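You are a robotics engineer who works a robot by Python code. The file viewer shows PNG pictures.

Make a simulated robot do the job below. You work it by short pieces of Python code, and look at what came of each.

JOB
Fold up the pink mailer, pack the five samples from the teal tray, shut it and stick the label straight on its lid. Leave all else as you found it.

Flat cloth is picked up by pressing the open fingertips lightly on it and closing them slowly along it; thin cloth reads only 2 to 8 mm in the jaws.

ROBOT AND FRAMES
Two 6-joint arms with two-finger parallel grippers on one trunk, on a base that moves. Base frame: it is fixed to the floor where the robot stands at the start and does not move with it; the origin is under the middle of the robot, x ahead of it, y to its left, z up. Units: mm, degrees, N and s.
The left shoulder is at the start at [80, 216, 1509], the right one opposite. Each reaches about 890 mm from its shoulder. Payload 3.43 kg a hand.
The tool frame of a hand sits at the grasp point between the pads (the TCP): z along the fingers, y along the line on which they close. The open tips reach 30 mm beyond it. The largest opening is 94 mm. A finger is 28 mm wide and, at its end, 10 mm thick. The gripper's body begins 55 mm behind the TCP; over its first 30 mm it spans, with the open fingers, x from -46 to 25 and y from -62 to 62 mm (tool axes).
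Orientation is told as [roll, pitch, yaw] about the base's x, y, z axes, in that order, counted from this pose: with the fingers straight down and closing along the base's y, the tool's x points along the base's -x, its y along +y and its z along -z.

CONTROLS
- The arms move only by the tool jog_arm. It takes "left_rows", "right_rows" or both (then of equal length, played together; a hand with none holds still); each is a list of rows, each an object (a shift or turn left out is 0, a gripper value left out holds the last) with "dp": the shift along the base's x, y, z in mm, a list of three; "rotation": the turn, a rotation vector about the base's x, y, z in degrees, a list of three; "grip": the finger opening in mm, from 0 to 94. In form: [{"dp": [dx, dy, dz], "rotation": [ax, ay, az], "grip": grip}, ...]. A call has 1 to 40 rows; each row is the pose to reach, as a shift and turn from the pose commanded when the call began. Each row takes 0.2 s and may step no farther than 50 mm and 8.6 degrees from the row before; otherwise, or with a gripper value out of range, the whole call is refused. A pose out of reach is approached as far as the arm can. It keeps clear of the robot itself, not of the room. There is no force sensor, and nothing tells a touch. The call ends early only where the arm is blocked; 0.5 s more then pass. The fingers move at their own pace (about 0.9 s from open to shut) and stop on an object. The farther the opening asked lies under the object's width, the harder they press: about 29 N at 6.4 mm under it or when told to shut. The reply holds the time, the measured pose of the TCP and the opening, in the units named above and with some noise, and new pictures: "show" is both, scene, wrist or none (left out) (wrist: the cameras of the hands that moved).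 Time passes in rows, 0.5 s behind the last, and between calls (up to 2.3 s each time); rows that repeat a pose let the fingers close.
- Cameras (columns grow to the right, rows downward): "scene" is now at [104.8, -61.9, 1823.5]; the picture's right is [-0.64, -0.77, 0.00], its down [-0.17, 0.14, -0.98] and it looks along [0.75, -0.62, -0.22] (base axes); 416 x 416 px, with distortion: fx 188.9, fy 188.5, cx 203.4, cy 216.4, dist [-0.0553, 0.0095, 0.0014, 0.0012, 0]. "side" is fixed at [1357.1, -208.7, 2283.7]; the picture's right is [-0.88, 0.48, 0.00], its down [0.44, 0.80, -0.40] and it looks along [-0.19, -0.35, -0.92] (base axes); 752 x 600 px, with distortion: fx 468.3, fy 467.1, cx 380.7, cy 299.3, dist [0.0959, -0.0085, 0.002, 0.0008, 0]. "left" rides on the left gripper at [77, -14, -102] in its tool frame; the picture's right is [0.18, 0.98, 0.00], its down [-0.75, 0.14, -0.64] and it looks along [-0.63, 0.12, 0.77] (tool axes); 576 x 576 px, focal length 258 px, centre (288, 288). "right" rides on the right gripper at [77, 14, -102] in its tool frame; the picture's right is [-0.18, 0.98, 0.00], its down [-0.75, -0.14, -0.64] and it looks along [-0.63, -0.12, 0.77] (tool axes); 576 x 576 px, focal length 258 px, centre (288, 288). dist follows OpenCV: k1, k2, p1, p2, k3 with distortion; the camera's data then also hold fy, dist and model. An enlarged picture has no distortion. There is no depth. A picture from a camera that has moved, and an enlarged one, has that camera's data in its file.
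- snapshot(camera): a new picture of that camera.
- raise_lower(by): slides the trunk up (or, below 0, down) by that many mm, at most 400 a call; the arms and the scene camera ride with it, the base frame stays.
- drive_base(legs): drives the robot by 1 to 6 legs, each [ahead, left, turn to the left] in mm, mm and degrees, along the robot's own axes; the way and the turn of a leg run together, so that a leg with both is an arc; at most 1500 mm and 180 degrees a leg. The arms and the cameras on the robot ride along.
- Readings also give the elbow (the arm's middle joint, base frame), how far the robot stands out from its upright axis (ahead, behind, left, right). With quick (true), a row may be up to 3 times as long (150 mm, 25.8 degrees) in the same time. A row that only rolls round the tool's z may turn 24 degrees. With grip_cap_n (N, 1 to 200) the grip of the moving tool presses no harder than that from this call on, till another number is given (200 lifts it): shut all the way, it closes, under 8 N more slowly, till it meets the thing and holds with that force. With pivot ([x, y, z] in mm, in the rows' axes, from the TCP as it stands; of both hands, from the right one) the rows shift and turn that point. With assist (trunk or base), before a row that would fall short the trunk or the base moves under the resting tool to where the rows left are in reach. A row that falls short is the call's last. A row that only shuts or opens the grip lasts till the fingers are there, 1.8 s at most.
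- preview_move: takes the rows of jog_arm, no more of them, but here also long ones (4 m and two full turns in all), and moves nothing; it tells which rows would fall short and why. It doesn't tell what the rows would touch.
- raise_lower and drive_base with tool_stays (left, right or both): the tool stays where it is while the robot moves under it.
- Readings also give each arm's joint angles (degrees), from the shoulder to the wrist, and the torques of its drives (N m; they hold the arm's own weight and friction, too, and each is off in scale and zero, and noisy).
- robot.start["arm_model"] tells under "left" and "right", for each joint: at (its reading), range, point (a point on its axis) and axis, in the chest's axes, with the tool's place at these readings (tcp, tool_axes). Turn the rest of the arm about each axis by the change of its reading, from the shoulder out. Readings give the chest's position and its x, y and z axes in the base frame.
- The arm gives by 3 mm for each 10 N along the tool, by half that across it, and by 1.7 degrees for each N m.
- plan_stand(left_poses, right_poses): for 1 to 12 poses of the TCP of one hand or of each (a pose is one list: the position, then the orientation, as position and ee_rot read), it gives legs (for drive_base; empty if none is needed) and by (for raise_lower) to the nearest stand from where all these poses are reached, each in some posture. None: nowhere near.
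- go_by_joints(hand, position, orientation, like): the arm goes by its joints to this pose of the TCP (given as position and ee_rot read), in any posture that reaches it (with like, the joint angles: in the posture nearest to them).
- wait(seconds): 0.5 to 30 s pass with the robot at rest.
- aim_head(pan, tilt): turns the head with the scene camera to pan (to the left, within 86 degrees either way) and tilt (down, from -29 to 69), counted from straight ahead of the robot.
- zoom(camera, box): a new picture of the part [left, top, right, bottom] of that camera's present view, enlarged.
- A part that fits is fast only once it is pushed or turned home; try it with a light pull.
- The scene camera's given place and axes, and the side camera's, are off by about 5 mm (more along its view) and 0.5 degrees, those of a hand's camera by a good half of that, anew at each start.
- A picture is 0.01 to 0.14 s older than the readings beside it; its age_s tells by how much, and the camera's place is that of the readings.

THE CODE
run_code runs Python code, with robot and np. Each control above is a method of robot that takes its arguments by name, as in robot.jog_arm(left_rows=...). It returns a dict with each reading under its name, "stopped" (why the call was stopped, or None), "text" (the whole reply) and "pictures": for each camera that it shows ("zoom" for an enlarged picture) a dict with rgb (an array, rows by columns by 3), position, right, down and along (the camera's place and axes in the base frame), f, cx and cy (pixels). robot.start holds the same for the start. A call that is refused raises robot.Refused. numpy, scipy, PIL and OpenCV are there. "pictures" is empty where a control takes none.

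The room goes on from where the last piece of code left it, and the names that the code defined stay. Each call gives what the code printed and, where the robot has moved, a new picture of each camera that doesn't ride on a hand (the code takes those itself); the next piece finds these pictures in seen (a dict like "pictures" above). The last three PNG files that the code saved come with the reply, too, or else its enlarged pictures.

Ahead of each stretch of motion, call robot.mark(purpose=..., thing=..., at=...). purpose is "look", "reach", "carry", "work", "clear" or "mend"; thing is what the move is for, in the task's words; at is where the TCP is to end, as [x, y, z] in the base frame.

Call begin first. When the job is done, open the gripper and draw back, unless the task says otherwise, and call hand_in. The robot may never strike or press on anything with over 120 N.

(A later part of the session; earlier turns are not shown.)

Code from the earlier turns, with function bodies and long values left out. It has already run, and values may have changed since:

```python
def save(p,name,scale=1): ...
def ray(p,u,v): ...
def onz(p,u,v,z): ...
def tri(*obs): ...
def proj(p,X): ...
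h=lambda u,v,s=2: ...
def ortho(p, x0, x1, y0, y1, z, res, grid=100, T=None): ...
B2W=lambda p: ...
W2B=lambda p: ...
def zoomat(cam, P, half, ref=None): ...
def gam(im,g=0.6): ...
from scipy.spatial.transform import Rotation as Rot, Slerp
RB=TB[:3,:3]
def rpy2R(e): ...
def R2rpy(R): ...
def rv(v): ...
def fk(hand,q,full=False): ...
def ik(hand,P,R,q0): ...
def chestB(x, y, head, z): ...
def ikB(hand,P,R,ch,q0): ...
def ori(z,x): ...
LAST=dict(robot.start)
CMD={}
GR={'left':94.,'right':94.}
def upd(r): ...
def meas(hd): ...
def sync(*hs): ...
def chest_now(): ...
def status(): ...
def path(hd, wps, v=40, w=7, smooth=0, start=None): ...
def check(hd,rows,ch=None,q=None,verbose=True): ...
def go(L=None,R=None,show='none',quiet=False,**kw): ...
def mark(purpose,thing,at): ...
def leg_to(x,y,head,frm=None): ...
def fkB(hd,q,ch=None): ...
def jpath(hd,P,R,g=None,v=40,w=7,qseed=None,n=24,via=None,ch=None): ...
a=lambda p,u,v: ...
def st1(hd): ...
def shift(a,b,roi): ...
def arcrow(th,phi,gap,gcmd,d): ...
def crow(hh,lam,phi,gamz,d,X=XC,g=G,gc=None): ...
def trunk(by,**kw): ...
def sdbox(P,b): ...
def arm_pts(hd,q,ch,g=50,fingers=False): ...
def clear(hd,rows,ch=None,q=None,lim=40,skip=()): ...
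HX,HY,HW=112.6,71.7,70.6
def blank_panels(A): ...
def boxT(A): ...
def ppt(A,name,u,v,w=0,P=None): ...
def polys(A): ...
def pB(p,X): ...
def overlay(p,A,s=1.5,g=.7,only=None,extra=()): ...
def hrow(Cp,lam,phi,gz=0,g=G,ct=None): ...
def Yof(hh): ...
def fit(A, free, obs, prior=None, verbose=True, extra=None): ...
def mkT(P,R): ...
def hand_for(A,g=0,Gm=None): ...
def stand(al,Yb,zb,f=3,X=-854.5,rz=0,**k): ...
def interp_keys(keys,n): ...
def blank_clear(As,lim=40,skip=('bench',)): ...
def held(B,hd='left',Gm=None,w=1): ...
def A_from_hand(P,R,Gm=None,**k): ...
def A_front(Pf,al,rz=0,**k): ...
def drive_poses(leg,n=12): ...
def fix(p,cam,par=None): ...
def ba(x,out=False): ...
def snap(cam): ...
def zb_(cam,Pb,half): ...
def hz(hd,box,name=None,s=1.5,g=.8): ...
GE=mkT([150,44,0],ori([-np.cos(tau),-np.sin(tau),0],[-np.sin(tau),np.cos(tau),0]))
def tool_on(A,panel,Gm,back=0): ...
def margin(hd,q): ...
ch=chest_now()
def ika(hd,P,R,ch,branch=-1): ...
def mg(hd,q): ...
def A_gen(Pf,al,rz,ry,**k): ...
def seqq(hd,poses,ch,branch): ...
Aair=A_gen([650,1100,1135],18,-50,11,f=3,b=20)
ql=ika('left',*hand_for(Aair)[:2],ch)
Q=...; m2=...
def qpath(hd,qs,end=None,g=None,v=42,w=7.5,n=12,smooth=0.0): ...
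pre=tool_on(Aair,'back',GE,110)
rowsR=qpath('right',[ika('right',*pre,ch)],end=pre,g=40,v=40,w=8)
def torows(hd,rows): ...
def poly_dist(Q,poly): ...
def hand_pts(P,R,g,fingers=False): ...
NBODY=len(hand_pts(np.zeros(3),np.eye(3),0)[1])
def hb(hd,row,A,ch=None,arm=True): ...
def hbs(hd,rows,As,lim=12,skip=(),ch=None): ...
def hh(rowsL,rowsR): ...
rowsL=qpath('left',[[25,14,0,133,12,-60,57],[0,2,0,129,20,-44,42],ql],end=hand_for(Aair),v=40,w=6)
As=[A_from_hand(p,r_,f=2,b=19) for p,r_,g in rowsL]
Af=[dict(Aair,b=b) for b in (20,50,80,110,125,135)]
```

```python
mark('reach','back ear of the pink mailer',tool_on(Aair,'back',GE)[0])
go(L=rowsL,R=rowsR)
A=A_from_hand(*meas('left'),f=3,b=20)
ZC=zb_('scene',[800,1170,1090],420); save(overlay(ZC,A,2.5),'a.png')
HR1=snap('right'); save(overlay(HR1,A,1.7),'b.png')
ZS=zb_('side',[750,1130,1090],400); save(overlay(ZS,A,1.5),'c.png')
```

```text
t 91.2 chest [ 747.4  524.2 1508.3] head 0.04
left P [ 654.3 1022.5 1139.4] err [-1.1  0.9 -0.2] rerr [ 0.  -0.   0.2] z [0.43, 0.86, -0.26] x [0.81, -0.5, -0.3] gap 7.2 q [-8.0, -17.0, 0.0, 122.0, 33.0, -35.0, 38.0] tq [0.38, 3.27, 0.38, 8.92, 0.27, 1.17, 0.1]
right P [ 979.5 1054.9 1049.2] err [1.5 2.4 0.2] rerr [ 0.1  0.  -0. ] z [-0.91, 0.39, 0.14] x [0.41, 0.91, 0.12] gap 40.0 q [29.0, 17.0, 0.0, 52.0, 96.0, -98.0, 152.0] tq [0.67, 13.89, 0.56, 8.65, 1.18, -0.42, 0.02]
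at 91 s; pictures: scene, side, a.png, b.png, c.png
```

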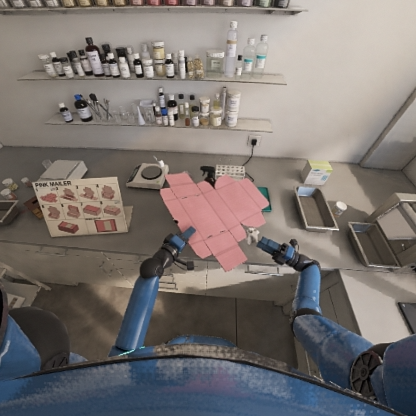

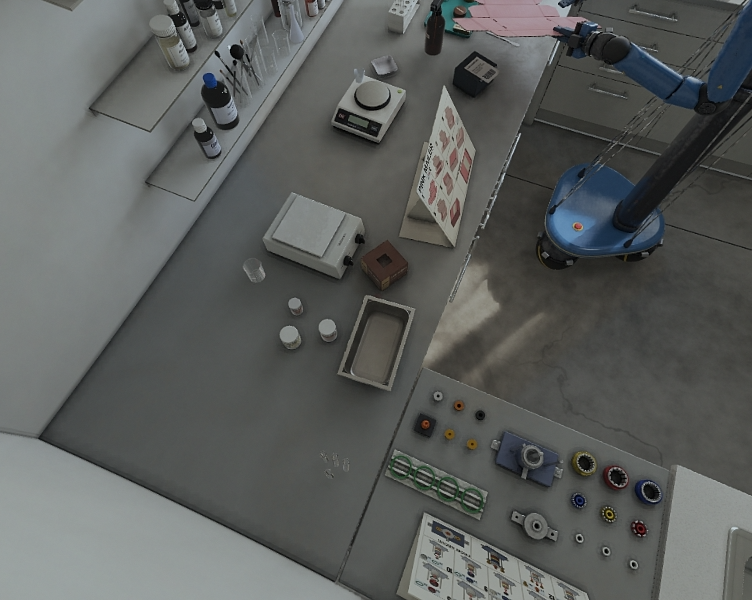

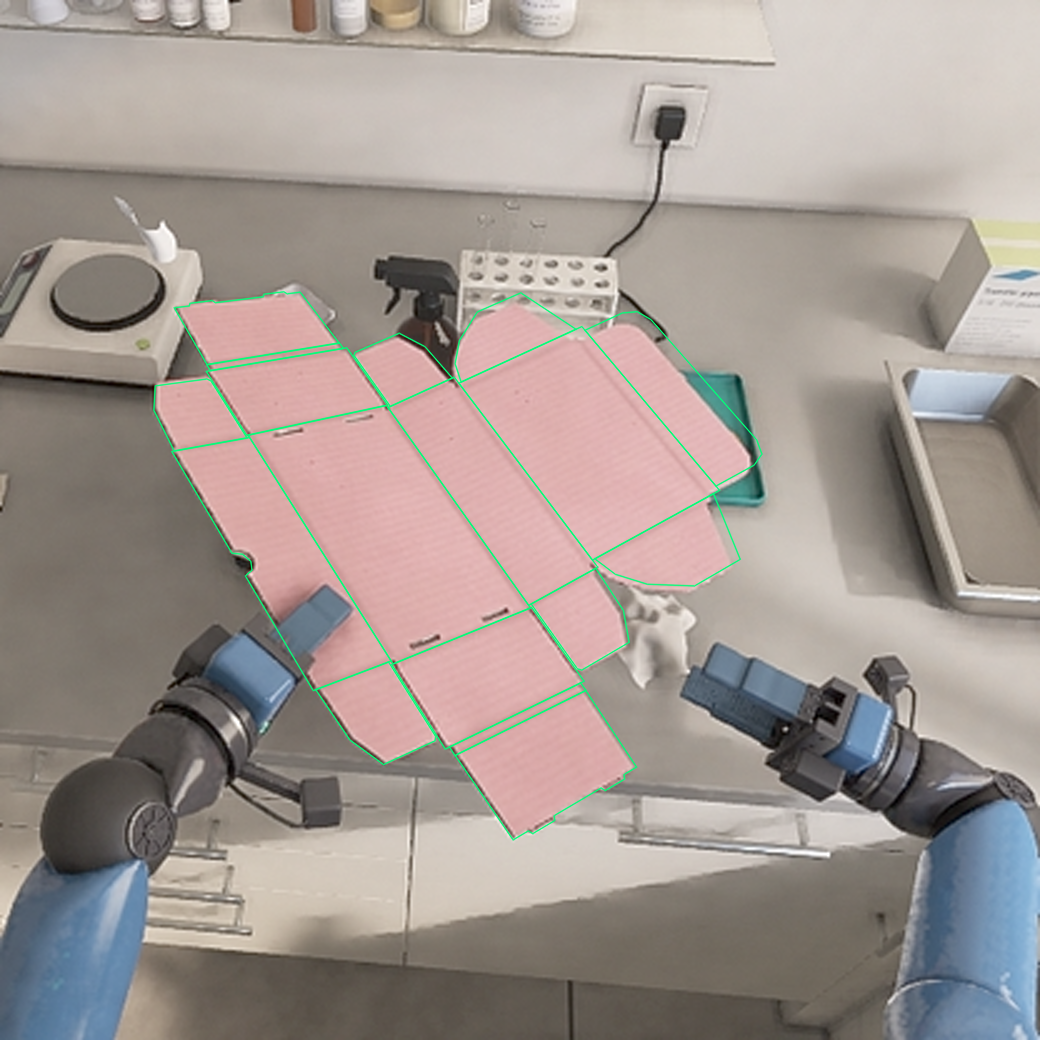

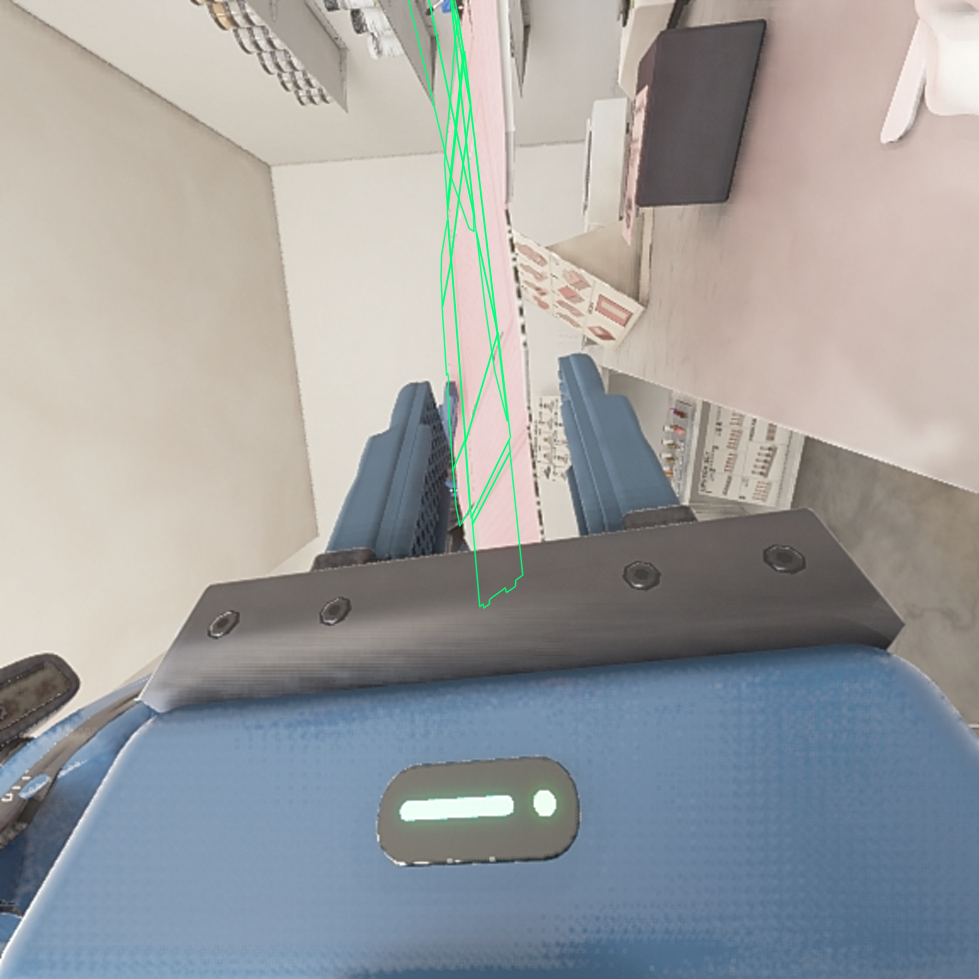

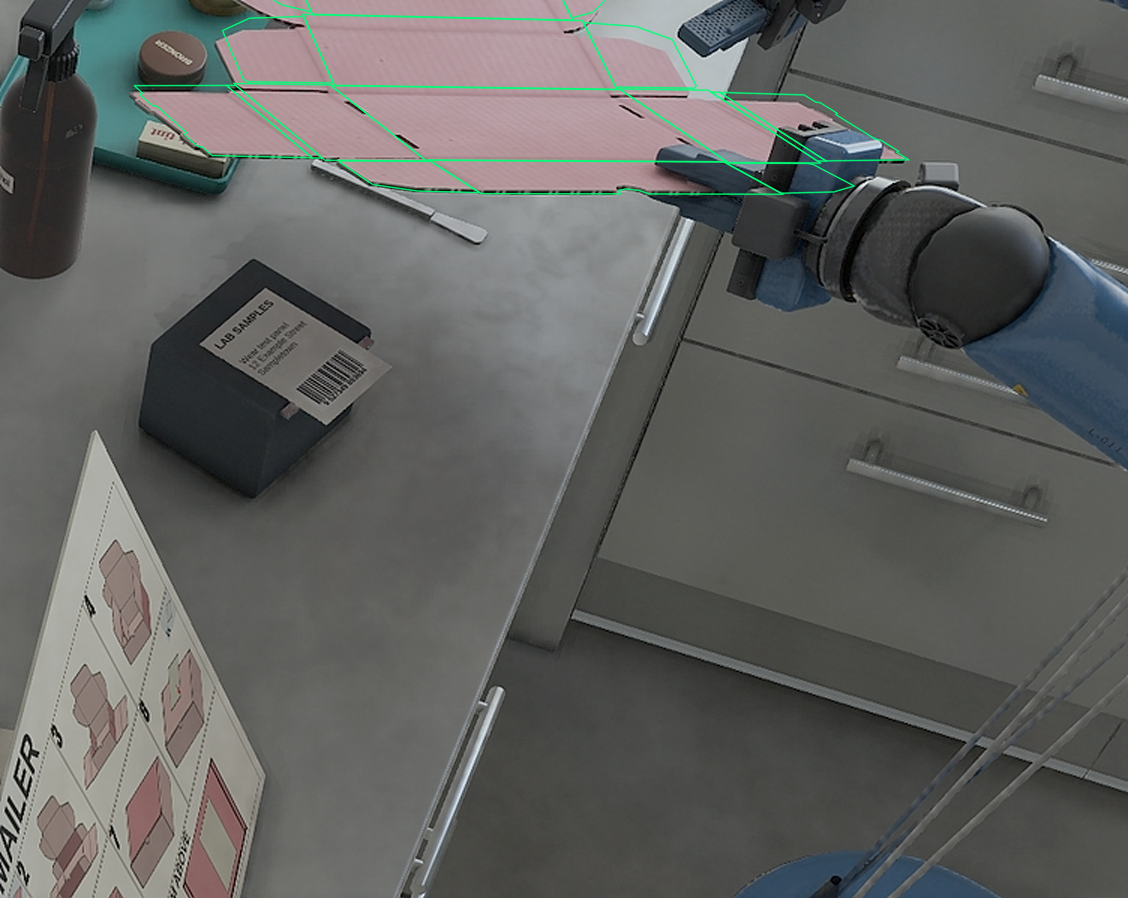

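```python
obs=[(ZC,2.5,176,307,'il',-65.7,68.3),(ZC,2.5,301,296,'il',65.7,68.3),(ZC,2.5,513,836,'ir',65.7,68.3),(ZC,2.5,630,766,'ir',-65.7,68.3),(ZC,2.5,578,672,'ebr',-4,65.5),(ZC,2.5,624,648,'ebr',-52.5,66.5),(ZC,2.5,594,566,'lid',102.5,2.5),(ZC,2.5,452,379,'lid',-102.5,2.5),
(ZC,2.5,712,498,'lid',102.5,140),(ZC,2.5,732,565,'dr',-111.5,61.3),(ZC,2.5,517,300,'dl',111.5,61.3),(ZC,2.5,173,452,'front',110,HW),
(ZS,1.5,133,93,'il',65.7,68.3),(ZS,1.5,214,157,'il',-65.7,68.3),(ZS,1.5,216,42,'ebl',52.5,66.5),(ZS,1.5,670,52,'ebr',-52.5,66.5),(ZS,1.5,687,92,'ebr',-4,65.5),(ZS,1.5,574,30,'lid',102.5,2.5),(ZS,1.5,300,26,'lid',-102.5,2.5),(ZS,1.5,612,96,'back',110,1.5),(ZS,1.5,329,90,'back',-110,1.5)]
A=fit(dict(A,f=1,b=17,lid=-1),['x','y','z','rx','ry','rz','f','b','lid','ebr','sr','sl'],obs,extra=lambda B:held(B,w=.7))
save(overlay(HR1,A,1.7),'b.png')
Pm,Rm=meas('right'); print('ear corners in the right tool',[Rm.T@(ppt(A,'ebr',-a_,b_)-Pm) for a_,b_ in((5,66.5),(52.5,66.5),(68,0))])
```

```text
{'x': 700.1, 'y': 1145.7, 'z': 1110.3, 'rx': -20.0, 'ry': 11.2, 'rz': -49.4, 'f': 0.3, 'b': 19.2, 'lid': 0.9, 'ebr': -0.4, 'sr': 0.3, 'sl': -0.1} res [1.3 2.1 1.4 3.  1.1 1.7 3.6 9.5 0.6 1.2 0.8 1.2 1.1 2.6 1.5 2.6 3.6 5.6
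 4.4 0.5 1.3]
ear corners in the right tool [array([-49.6,   6.2, 109.7]), array([-8.5,  8.6, 86.1]), array([ 38. ,   9. , 136.1])]
at 91 s; pictures: b.png
```

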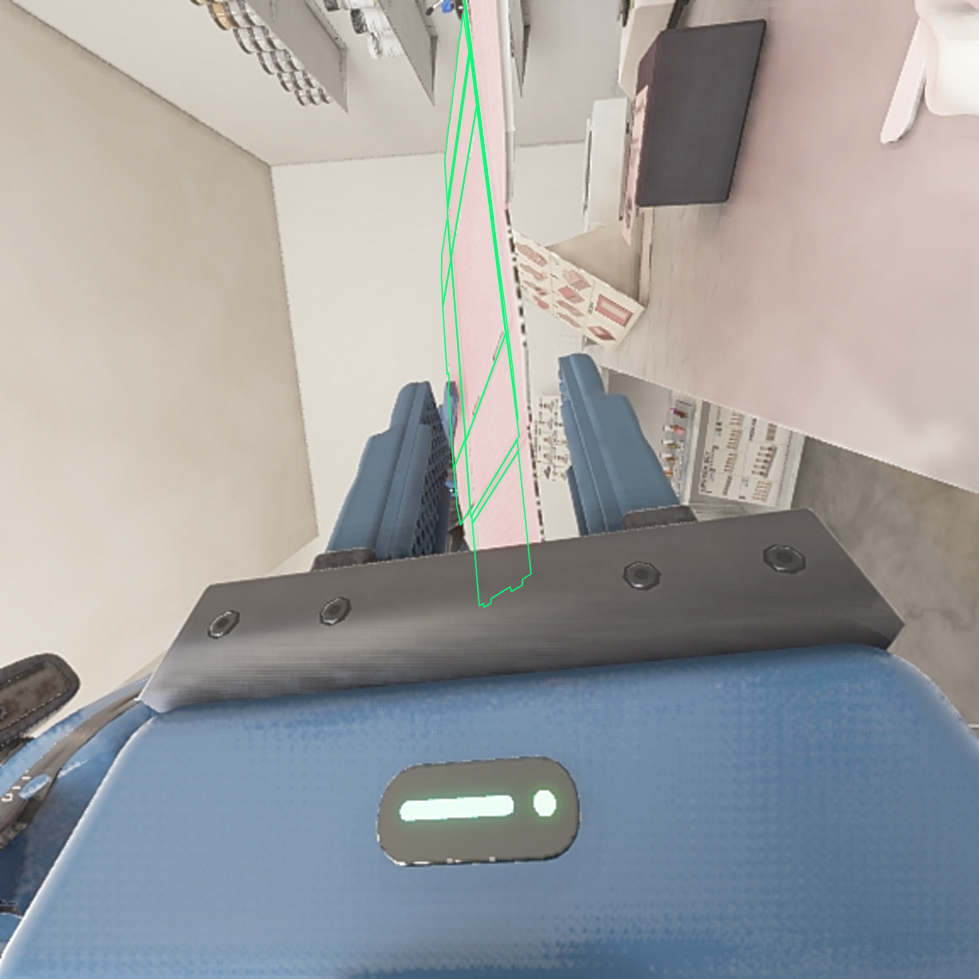

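```python
A=dict(A,ebr=0,sr=0,sl=0,lid=0)
Pt_,Rt_=tool_on(A,'back',GE); Pt_=Pt_+Rt_@[0,2,0]
rowsR=path('right',[(Pt_-70*Rt_[:,2],Rt_,36,22),(Pt_,Rt_,30,22)]); clear('right',rowsR); hbs('right',rowsR,A,lim=15)
go(R=rowsR,quiet=True); st1('right')
HR2=hz('right',[140,0,440,300]); save(overlay(HR2,A,1.6),'a.png')
ZC=zb_('scene',[830,1120,1080],200); save(overlay(ZC,A,2.3),'b.png')
```

```text
right n 6 ikerr 0.0 jump 3 min [ 13.  17.   0.  48.  97. -96. 152.] max [ 26.  18.   0.  50. 103. -85. 152.] end [ 13.  18.   0.  50. 103. -85. 152.]
  clearances {}
   right to blank {('ebr', 'fing'): (12.0, 5), ('dr', 'cam'): (11.7, 5)}
r cmd [ 874.4 1098.  1055.6] P [ 875.1 1101.  1055.8] err [0.7 3.  0.2] rerr [-0.  0.  0.] gap 29.6 tq [0.75, 16.28, 0.79, 9.22, 1.06, -0.39, 0.07]
at 93 s; pictures: scene, side, a.png, b.png
```

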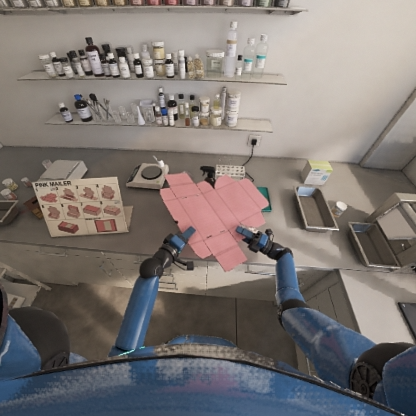

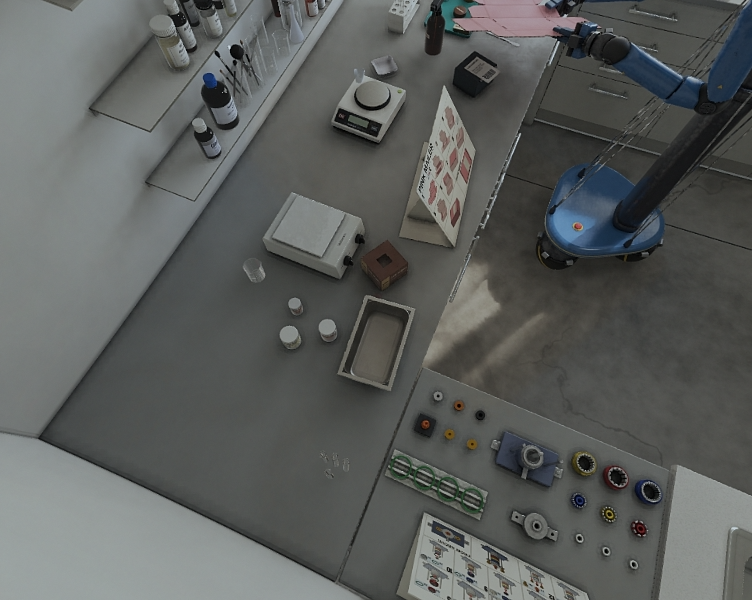

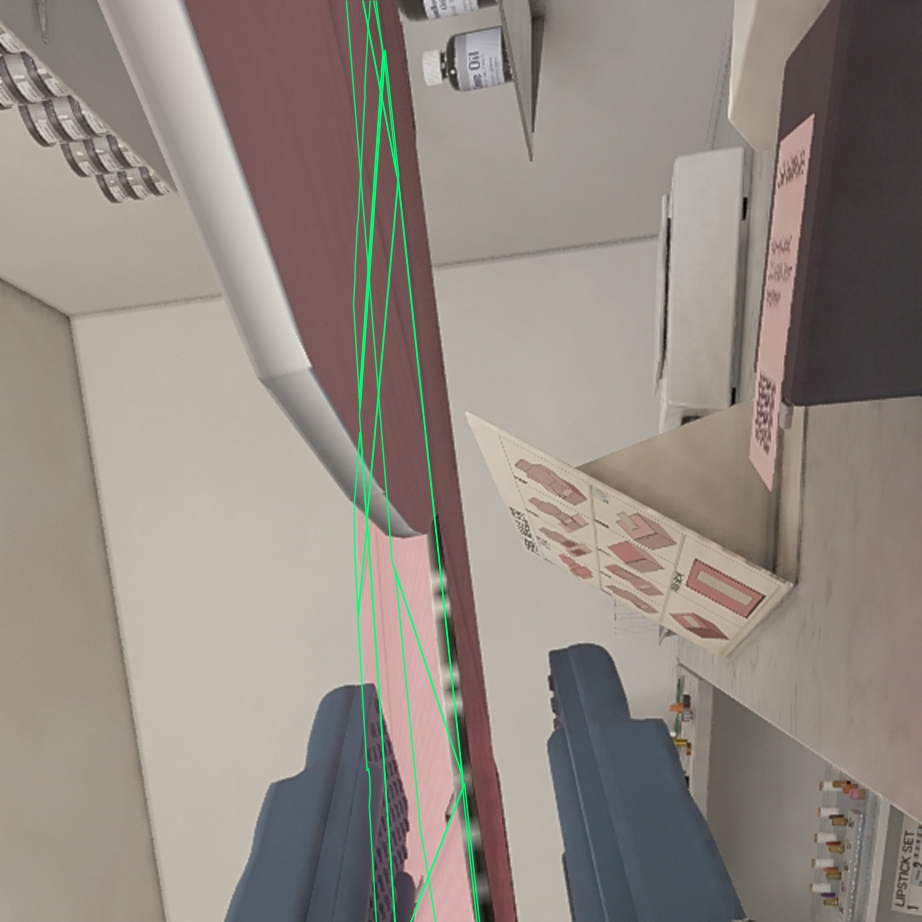

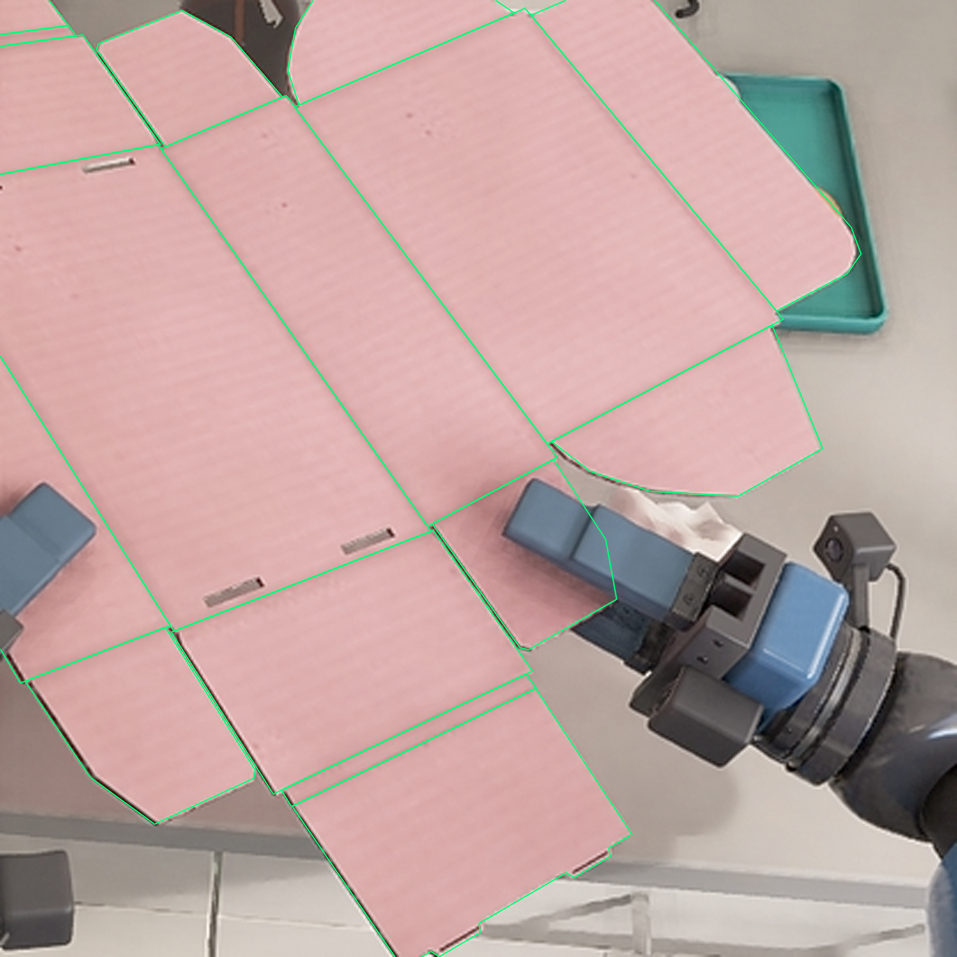

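```python
def rot_rows(hd,point,axis,angles,g=None,off=None,base=None):
    Pm,Rm=meas(hd) if base is None else base; off=(meas(hd)[0]-CMD[hd][0]) if off is None else off
    axis=np.array(axis,float)/np.linalg.norm(axis); Rc_=CMD[hd][1] if base is None else Rm
    return [(np.array(point)+rv(axis*a_)@(Pm-point)-off,rv(axis*a_)@Rc_,GR[hd] if g is None else g) for a_ in angles]
mark('work','back wall of the pink mailer',tool_on(dict(A,b=135),'back',GE)[0])
go(R=[(CMD['right'][0],CMD['right'][1],0)],quiet=True); st1('right')
axp=ppt(A,'back',0,0); axd=boxT(A)[:3,0]; b0=A['b']
rowsR=rot_rows('right',axp,axd,np.linspace(0,90-b0,11)[1:]); clear('right',rowsR)
go(R=rowsR,quiet=True); st1('right'); st1('left')
A=dict(A,b=90)
ZC=zb_('scene',[770,1150,1130],330); save(overlay(ZC,A,2.4),'a.png')
ZS=zb_('side',[750,1130,1090],400); save(overlay(ZS,A,1.5),'c.png')
```

```text
r cmd [ 874.4 1098.  1055.6] P [ 875.8 1102.2 1054.7] err [ 1.4  4.2 -0.9] rerr [-0.   0.1  0. ] gap 6.6 tq [0.53, 15.62, 0.46, 8.66, 1.07, -0.53, 0.03]
right n 10 ikerr 0.0 jump 8 min [  6.  -3.   0.  57.  63. -83. 135.] max [ 14.  15.   0. 103.  99. -60. 151.] end [  6.  -3.   0. 103.  63. -60. 135.]
  clearances {}
r cmd [ 857.1 1074.3 1102.5] P [ 858.6 1075.2 1102.7] err [1.5 0.9 0.2] rerr [ 0.1  0.3 -0.2] gap 6.6 tq [-0.86, 8.3, 0.6, 10.57, 0.89, -0.15, -0.06]
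l cmd [ 655.5 1021.6 1139.6] P [ 653.6 1021.3 1138.1] err [-1.8 -0.3 -1.5] rerr [0.1 0.3 0.1] gap 7.2 tq [-0.28, 5.1, 0.32, 9.32, 0.56, 1.12, 0.2]
at 96 s; pictures: scene, side, a.png, c.png
```

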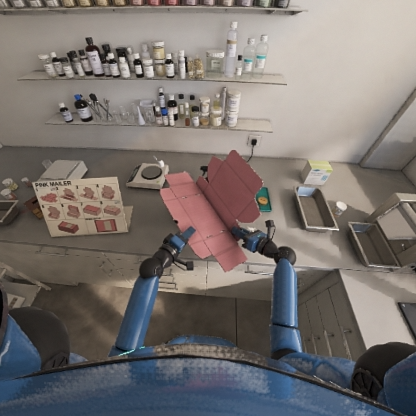

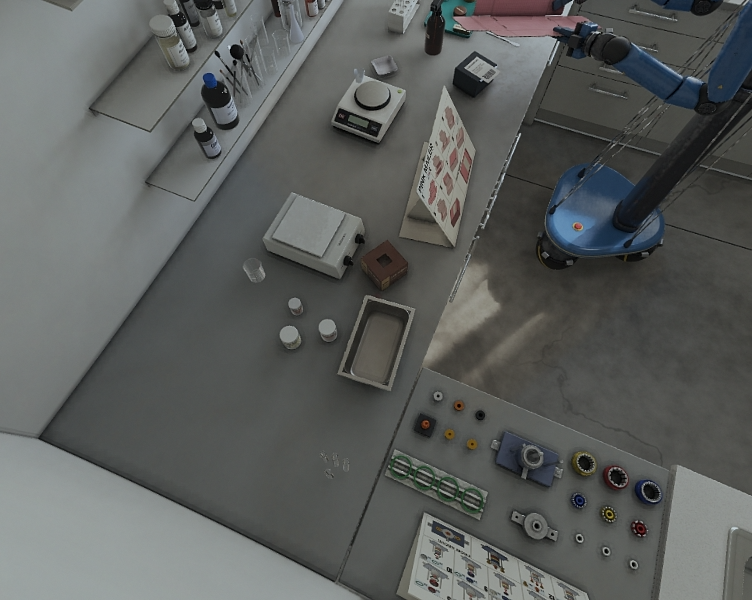

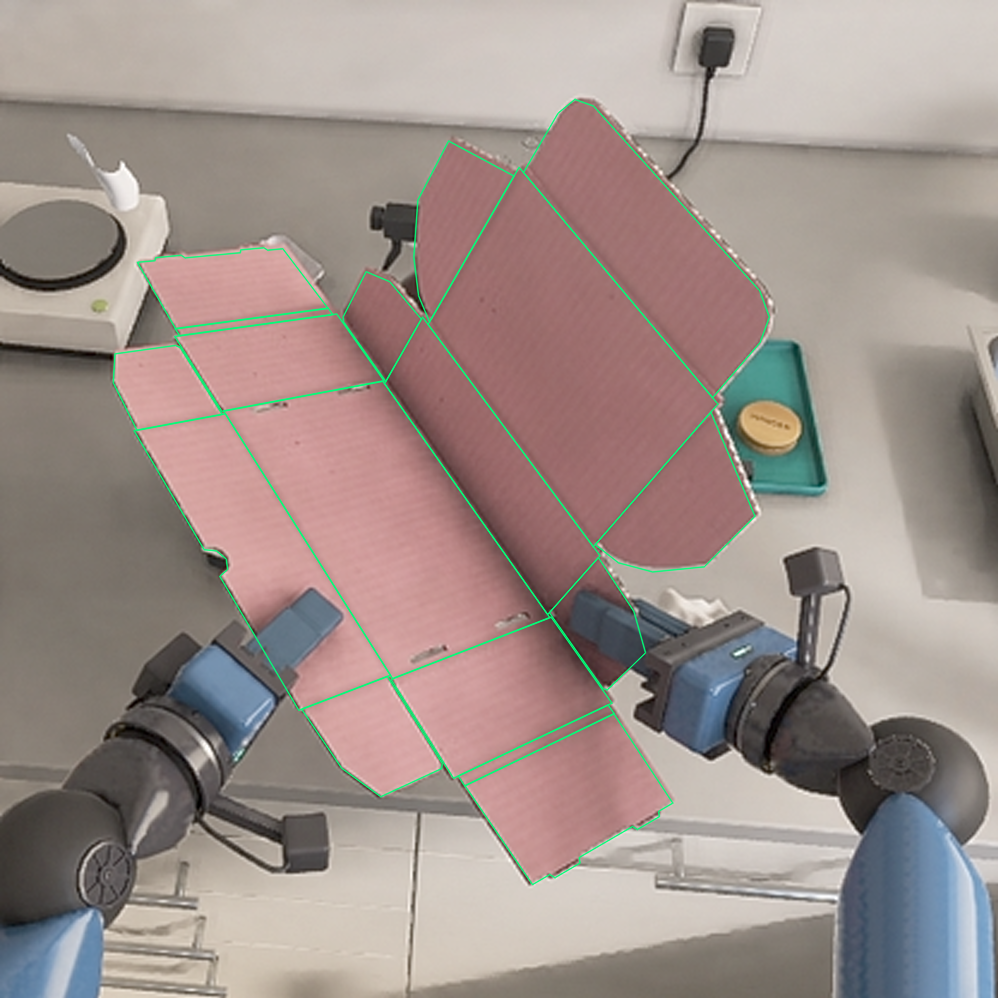

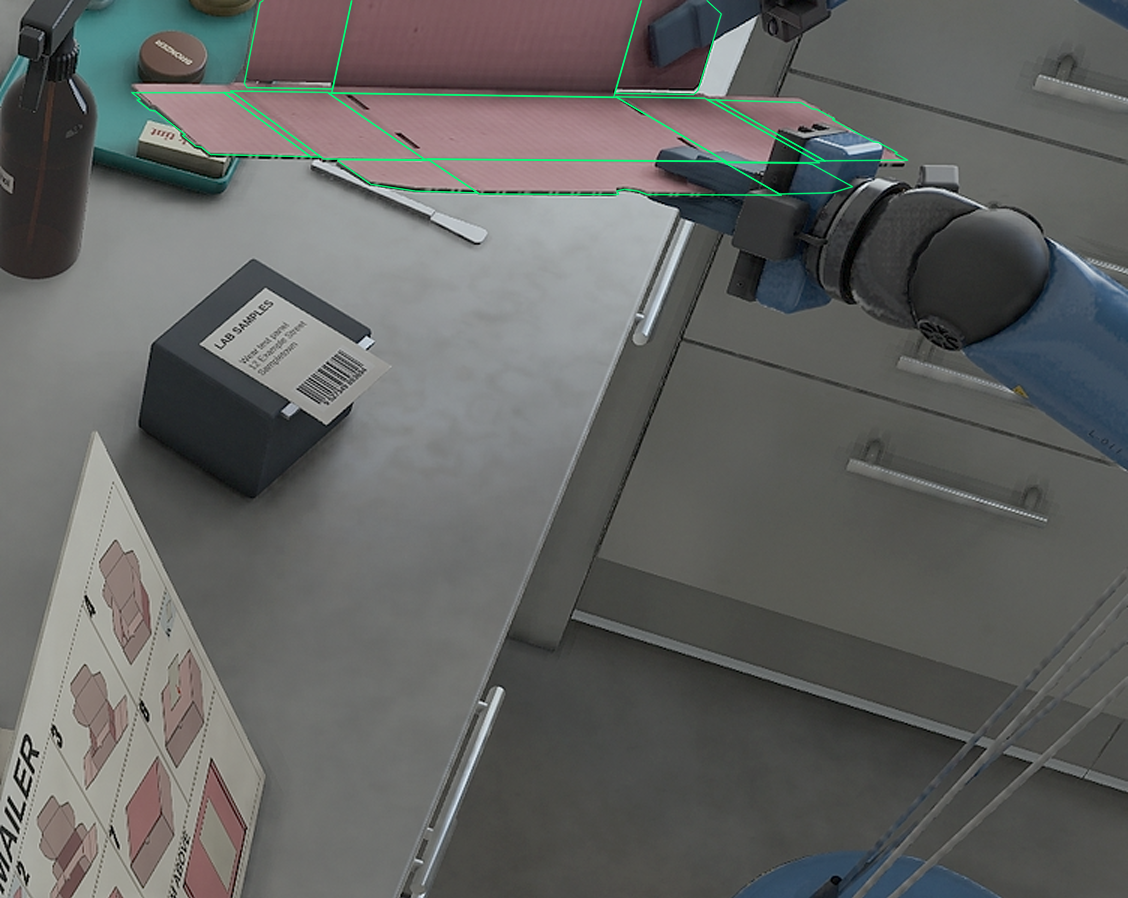

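```python
import inspect
print(A)
print(CMD, GR)
p=snap('scene'); save(overlay(p,A,2),'a.png',1)
p2=snap('side'); save(p2,'b.png',1.5)
p3=snap('left'); save(p3,'c.png',1.5)
```

```text
{'f': 0.3, 'b': 90, 'x': 700.1, 'y': 1145.7, 'z': 1110.3, 'ry': 11.2, 'rx': -20.0, 'rz': -49.4, 'lid': 0, 'ebr': 0, 'sr': 0, 'sl': 0}
{'left': (array([ 655.5, 1021.6, 1139.6]), array([[ 0.8, -0.4,  0.4],
       [-0.5, -0.1,  0.9],
       [-0.3, -0.9, -0.3]])), 'right': (array([ 857.1, 1074.3, 1102.5]), array([[ 0. ,  0.7, -0.7],
       [ 0.5,  0.6,  0.6],
       [ 0.9, -0.3, -0.3]]))} {'left': 0.0, 'right': 0}
at 96 s; pictures: a.png, b.png, c.png
```

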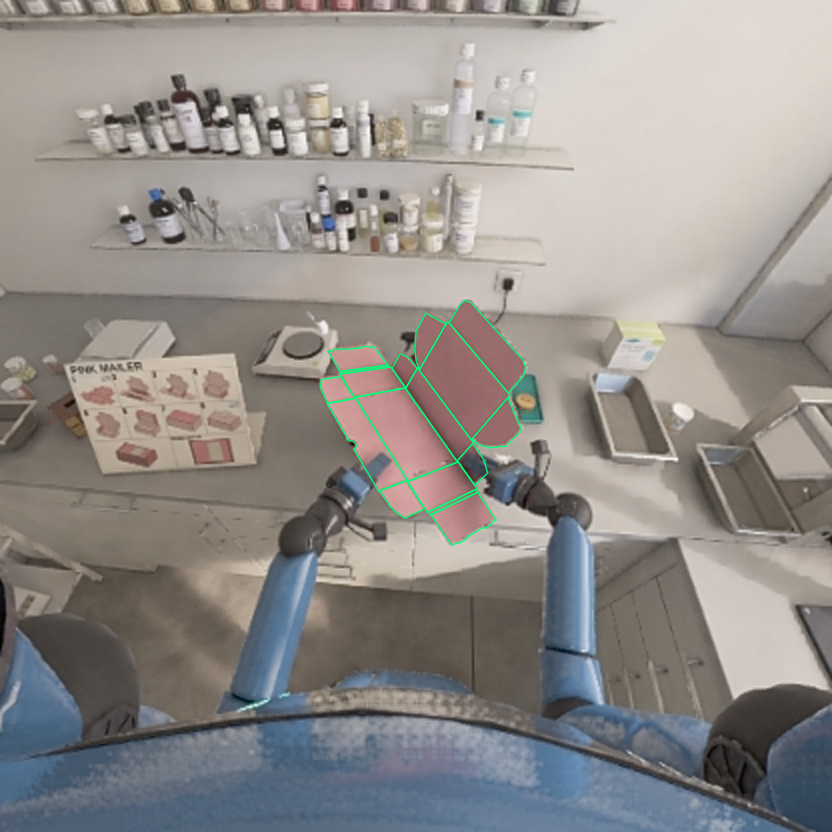

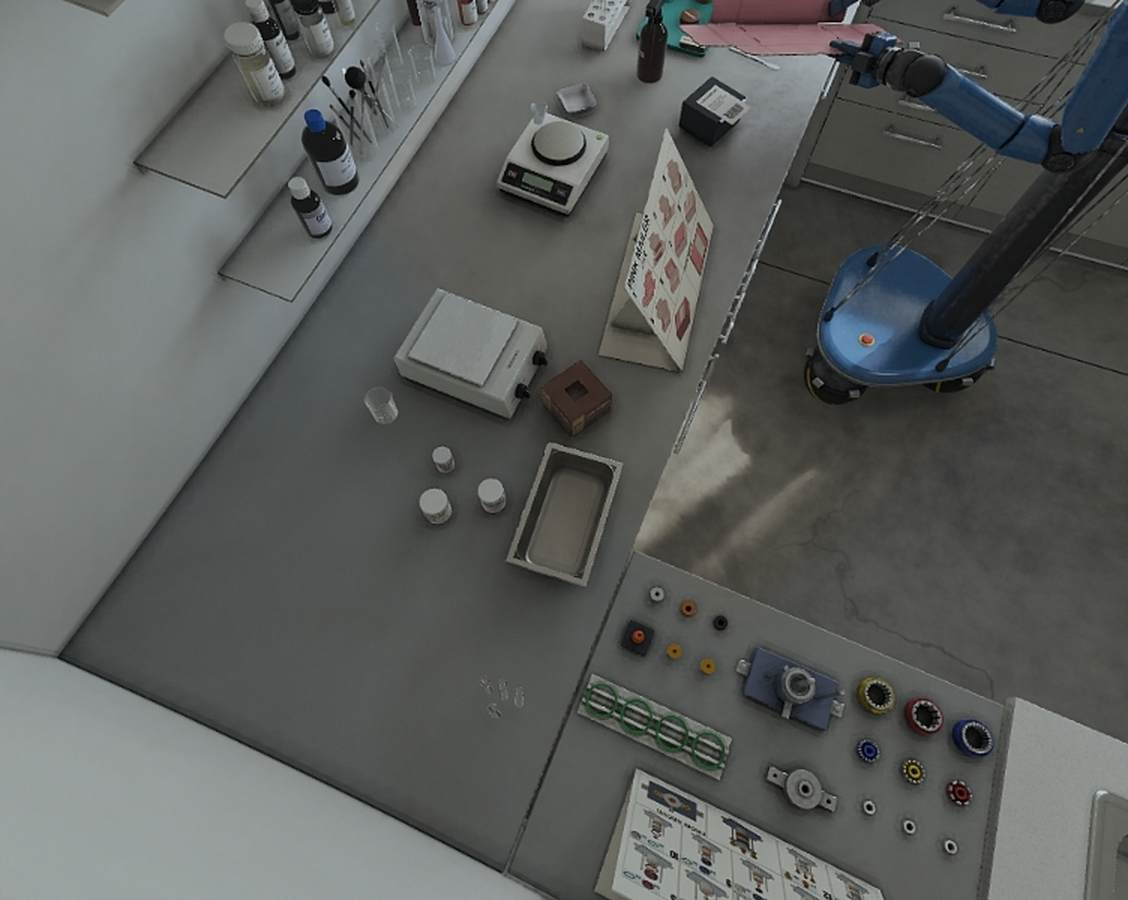

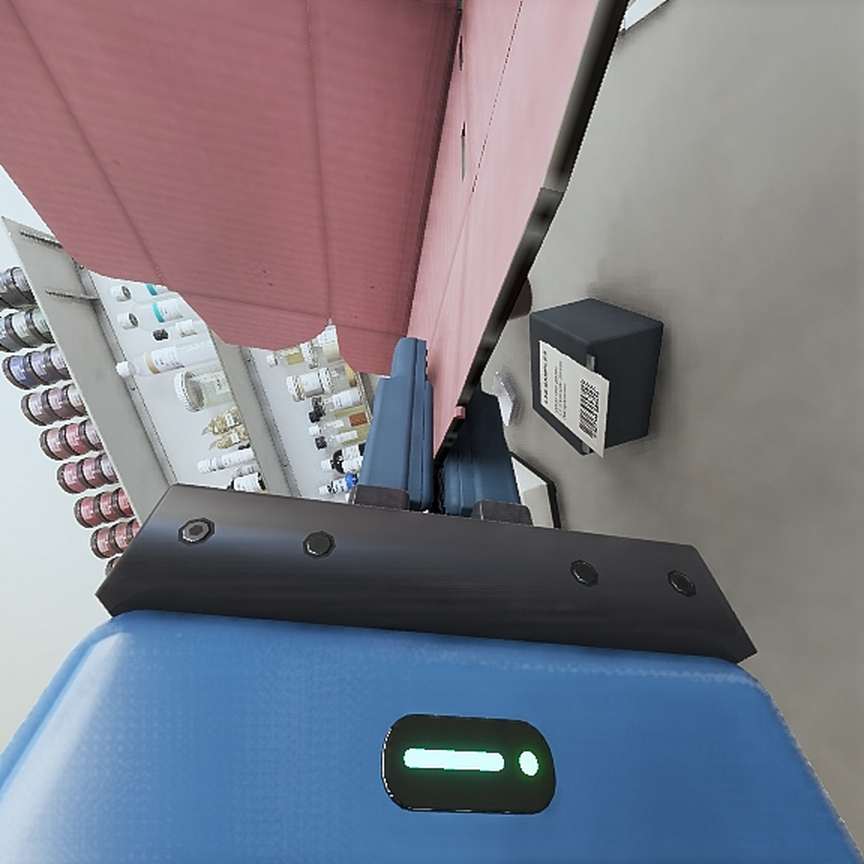

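```python
print(axp,axd)
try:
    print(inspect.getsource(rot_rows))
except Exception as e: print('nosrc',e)
angs=list(np.arange(6,43,6.0))
rows=rot_rows('right',axp,axd,angs)
As=[dict(A,b=90+a) for a in angs]
print(check('right',rows))
print(clear('right',rows))
print(hbs('right',rows,As,12))
print(hbs('left',[(CMD['left'][0],CMD['left'][1],0)]*len(As),As,20))
print(blank_clear(As))
r=zb_('scene',[65,1215,1050],230); save(r,'card.png',1)
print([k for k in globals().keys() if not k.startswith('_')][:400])
```

```text
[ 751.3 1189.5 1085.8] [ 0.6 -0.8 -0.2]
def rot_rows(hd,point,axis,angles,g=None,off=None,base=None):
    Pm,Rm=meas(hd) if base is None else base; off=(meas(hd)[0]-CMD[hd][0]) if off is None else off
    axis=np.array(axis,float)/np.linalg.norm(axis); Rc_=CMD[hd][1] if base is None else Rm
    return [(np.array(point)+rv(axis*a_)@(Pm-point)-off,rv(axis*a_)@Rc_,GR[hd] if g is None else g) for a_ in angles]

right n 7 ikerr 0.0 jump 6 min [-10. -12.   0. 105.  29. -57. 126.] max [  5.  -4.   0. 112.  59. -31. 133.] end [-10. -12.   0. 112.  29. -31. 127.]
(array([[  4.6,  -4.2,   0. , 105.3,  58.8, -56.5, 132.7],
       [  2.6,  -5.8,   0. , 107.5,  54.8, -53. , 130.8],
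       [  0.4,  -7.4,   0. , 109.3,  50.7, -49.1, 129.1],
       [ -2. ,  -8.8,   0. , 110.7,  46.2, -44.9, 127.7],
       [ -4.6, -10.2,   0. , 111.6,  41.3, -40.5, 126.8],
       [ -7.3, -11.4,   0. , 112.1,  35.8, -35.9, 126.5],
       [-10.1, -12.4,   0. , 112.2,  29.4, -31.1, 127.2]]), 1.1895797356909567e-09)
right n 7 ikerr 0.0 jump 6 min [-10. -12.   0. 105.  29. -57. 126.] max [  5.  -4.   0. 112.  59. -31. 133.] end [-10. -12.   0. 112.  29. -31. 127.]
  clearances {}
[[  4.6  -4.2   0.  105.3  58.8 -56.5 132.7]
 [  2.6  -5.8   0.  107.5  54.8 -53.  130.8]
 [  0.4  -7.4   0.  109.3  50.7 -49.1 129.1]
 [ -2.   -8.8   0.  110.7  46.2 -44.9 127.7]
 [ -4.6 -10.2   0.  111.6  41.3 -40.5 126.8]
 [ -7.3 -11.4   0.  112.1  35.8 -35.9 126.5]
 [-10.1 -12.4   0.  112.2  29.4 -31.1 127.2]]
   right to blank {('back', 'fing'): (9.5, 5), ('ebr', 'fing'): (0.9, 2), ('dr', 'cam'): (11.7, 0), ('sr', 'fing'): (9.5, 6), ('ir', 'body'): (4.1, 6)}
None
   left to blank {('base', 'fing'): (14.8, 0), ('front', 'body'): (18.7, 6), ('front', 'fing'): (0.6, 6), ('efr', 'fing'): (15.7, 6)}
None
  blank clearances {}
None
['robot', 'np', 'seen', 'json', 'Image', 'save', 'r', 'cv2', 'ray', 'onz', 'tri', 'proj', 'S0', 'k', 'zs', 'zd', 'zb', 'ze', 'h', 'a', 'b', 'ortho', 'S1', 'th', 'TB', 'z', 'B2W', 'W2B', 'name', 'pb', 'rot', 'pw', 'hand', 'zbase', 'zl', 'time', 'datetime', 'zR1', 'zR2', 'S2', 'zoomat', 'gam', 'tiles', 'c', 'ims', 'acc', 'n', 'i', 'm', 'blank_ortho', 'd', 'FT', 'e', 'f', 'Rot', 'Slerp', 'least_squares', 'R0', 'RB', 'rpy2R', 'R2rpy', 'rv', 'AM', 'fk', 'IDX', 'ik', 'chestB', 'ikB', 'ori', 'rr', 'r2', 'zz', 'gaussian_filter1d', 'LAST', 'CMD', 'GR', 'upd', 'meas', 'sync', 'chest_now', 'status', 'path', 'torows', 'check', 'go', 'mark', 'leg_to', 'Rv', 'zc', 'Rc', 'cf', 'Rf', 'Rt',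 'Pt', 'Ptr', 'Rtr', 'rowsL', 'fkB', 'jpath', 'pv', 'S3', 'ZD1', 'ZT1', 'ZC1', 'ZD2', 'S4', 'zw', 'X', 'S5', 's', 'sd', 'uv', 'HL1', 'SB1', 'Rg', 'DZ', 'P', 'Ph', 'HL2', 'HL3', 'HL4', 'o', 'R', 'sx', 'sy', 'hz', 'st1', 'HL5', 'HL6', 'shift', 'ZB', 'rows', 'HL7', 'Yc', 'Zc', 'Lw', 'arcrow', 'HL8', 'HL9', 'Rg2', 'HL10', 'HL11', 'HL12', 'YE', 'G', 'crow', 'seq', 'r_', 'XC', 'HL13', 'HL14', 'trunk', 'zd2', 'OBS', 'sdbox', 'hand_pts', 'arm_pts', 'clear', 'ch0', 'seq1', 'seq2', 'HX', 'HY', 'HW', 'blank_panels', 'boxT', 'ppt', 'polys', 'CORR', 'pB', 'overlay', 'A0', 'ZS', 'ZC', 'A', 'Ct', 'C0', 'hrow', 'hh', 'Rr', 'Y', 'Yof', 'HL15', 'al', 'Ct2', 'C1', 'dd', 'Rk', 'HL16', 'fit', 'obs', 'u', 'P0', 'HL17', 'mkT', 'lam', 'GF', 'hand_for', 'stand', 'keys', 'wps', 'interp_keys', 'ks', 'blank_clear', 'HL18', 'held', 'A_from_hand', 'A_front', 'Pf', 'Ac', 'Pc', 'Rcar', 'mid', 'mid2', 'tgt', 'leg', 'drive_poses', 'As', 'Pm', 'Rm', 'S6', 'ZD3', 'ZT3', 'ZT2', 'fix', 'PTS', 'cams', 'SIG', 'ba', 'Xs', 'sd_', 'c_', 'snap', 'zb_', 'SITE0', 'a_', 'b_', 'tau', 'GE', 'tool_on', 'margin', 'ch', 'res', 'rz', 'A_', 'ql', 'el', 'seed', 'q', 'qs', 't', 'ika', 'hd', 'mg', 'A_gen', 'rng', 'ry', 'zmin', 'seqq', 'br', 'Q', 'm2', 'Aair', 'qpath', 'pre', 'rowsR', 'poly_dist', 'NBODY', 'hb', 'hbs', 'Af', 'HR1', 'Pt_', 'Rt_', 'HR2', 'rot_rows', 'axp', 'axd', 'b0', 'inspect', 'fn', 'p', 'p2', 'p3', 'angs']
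at 96 s; pictures: card.png
```

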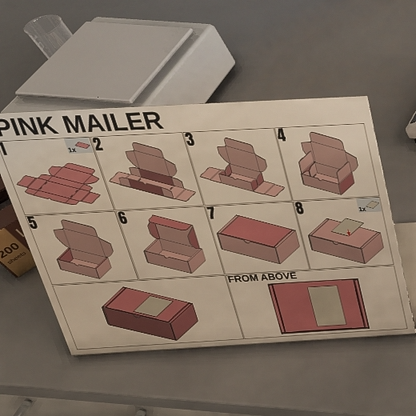

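```python
angs=list(np.linspace(0,41,7)[1:])
rows=rot_rows('right',axp,axd,angs)
mark('work','pink mailer: over-fold the back wall',rows[-1][0])
r=go(R=rows)
A130=dict(A,b=131)
z1=zb_('scene',[750,1130,1130],260); save(overlay(z1,A130,2),'a.png',1)
p3=snap('left'); save(overlay(p3,A130,1.5),'b.png',1)
p4=snap('right'); save(overlay(p4,A130,1.5),'c.png',1)
```

```text
t 98.0 chest [ 747.3  524.2 1508.3] head 0.04
left P [ 652.4 1022.5 1140.5] err [-3.1  0.9  0.9] rerr [0.1 0.2 0.1] z [0.44, 0.86, -0.26] x [0.81, -0.5, -0.31] gap 7.2 q [-7.0, -17.0, 0.0, 122.0, 34.0, -35.0, 38.0] tq [-0.53, 3.7, 0.06, 8.61, 0.47, 1.4, 0.27]
right P [ 832.3 1055.1 1103.1] err [2.3 1.2 0. ] rerr [ 0.2  0.1 -0.5] z [-0.41, 0.86, -0.3] x [-0.45, 0.09, 0.89] gap 6.6 q [-10.0, -12.0, 0.0, 112.0, 30.0, -31.0, 128.0] tq [-2.37, 5.92, 0.65, 11.16, 0.93, 0.49, -0.05]
at 98 s; pictures: scene, side, a.png, b.png, c.png
```

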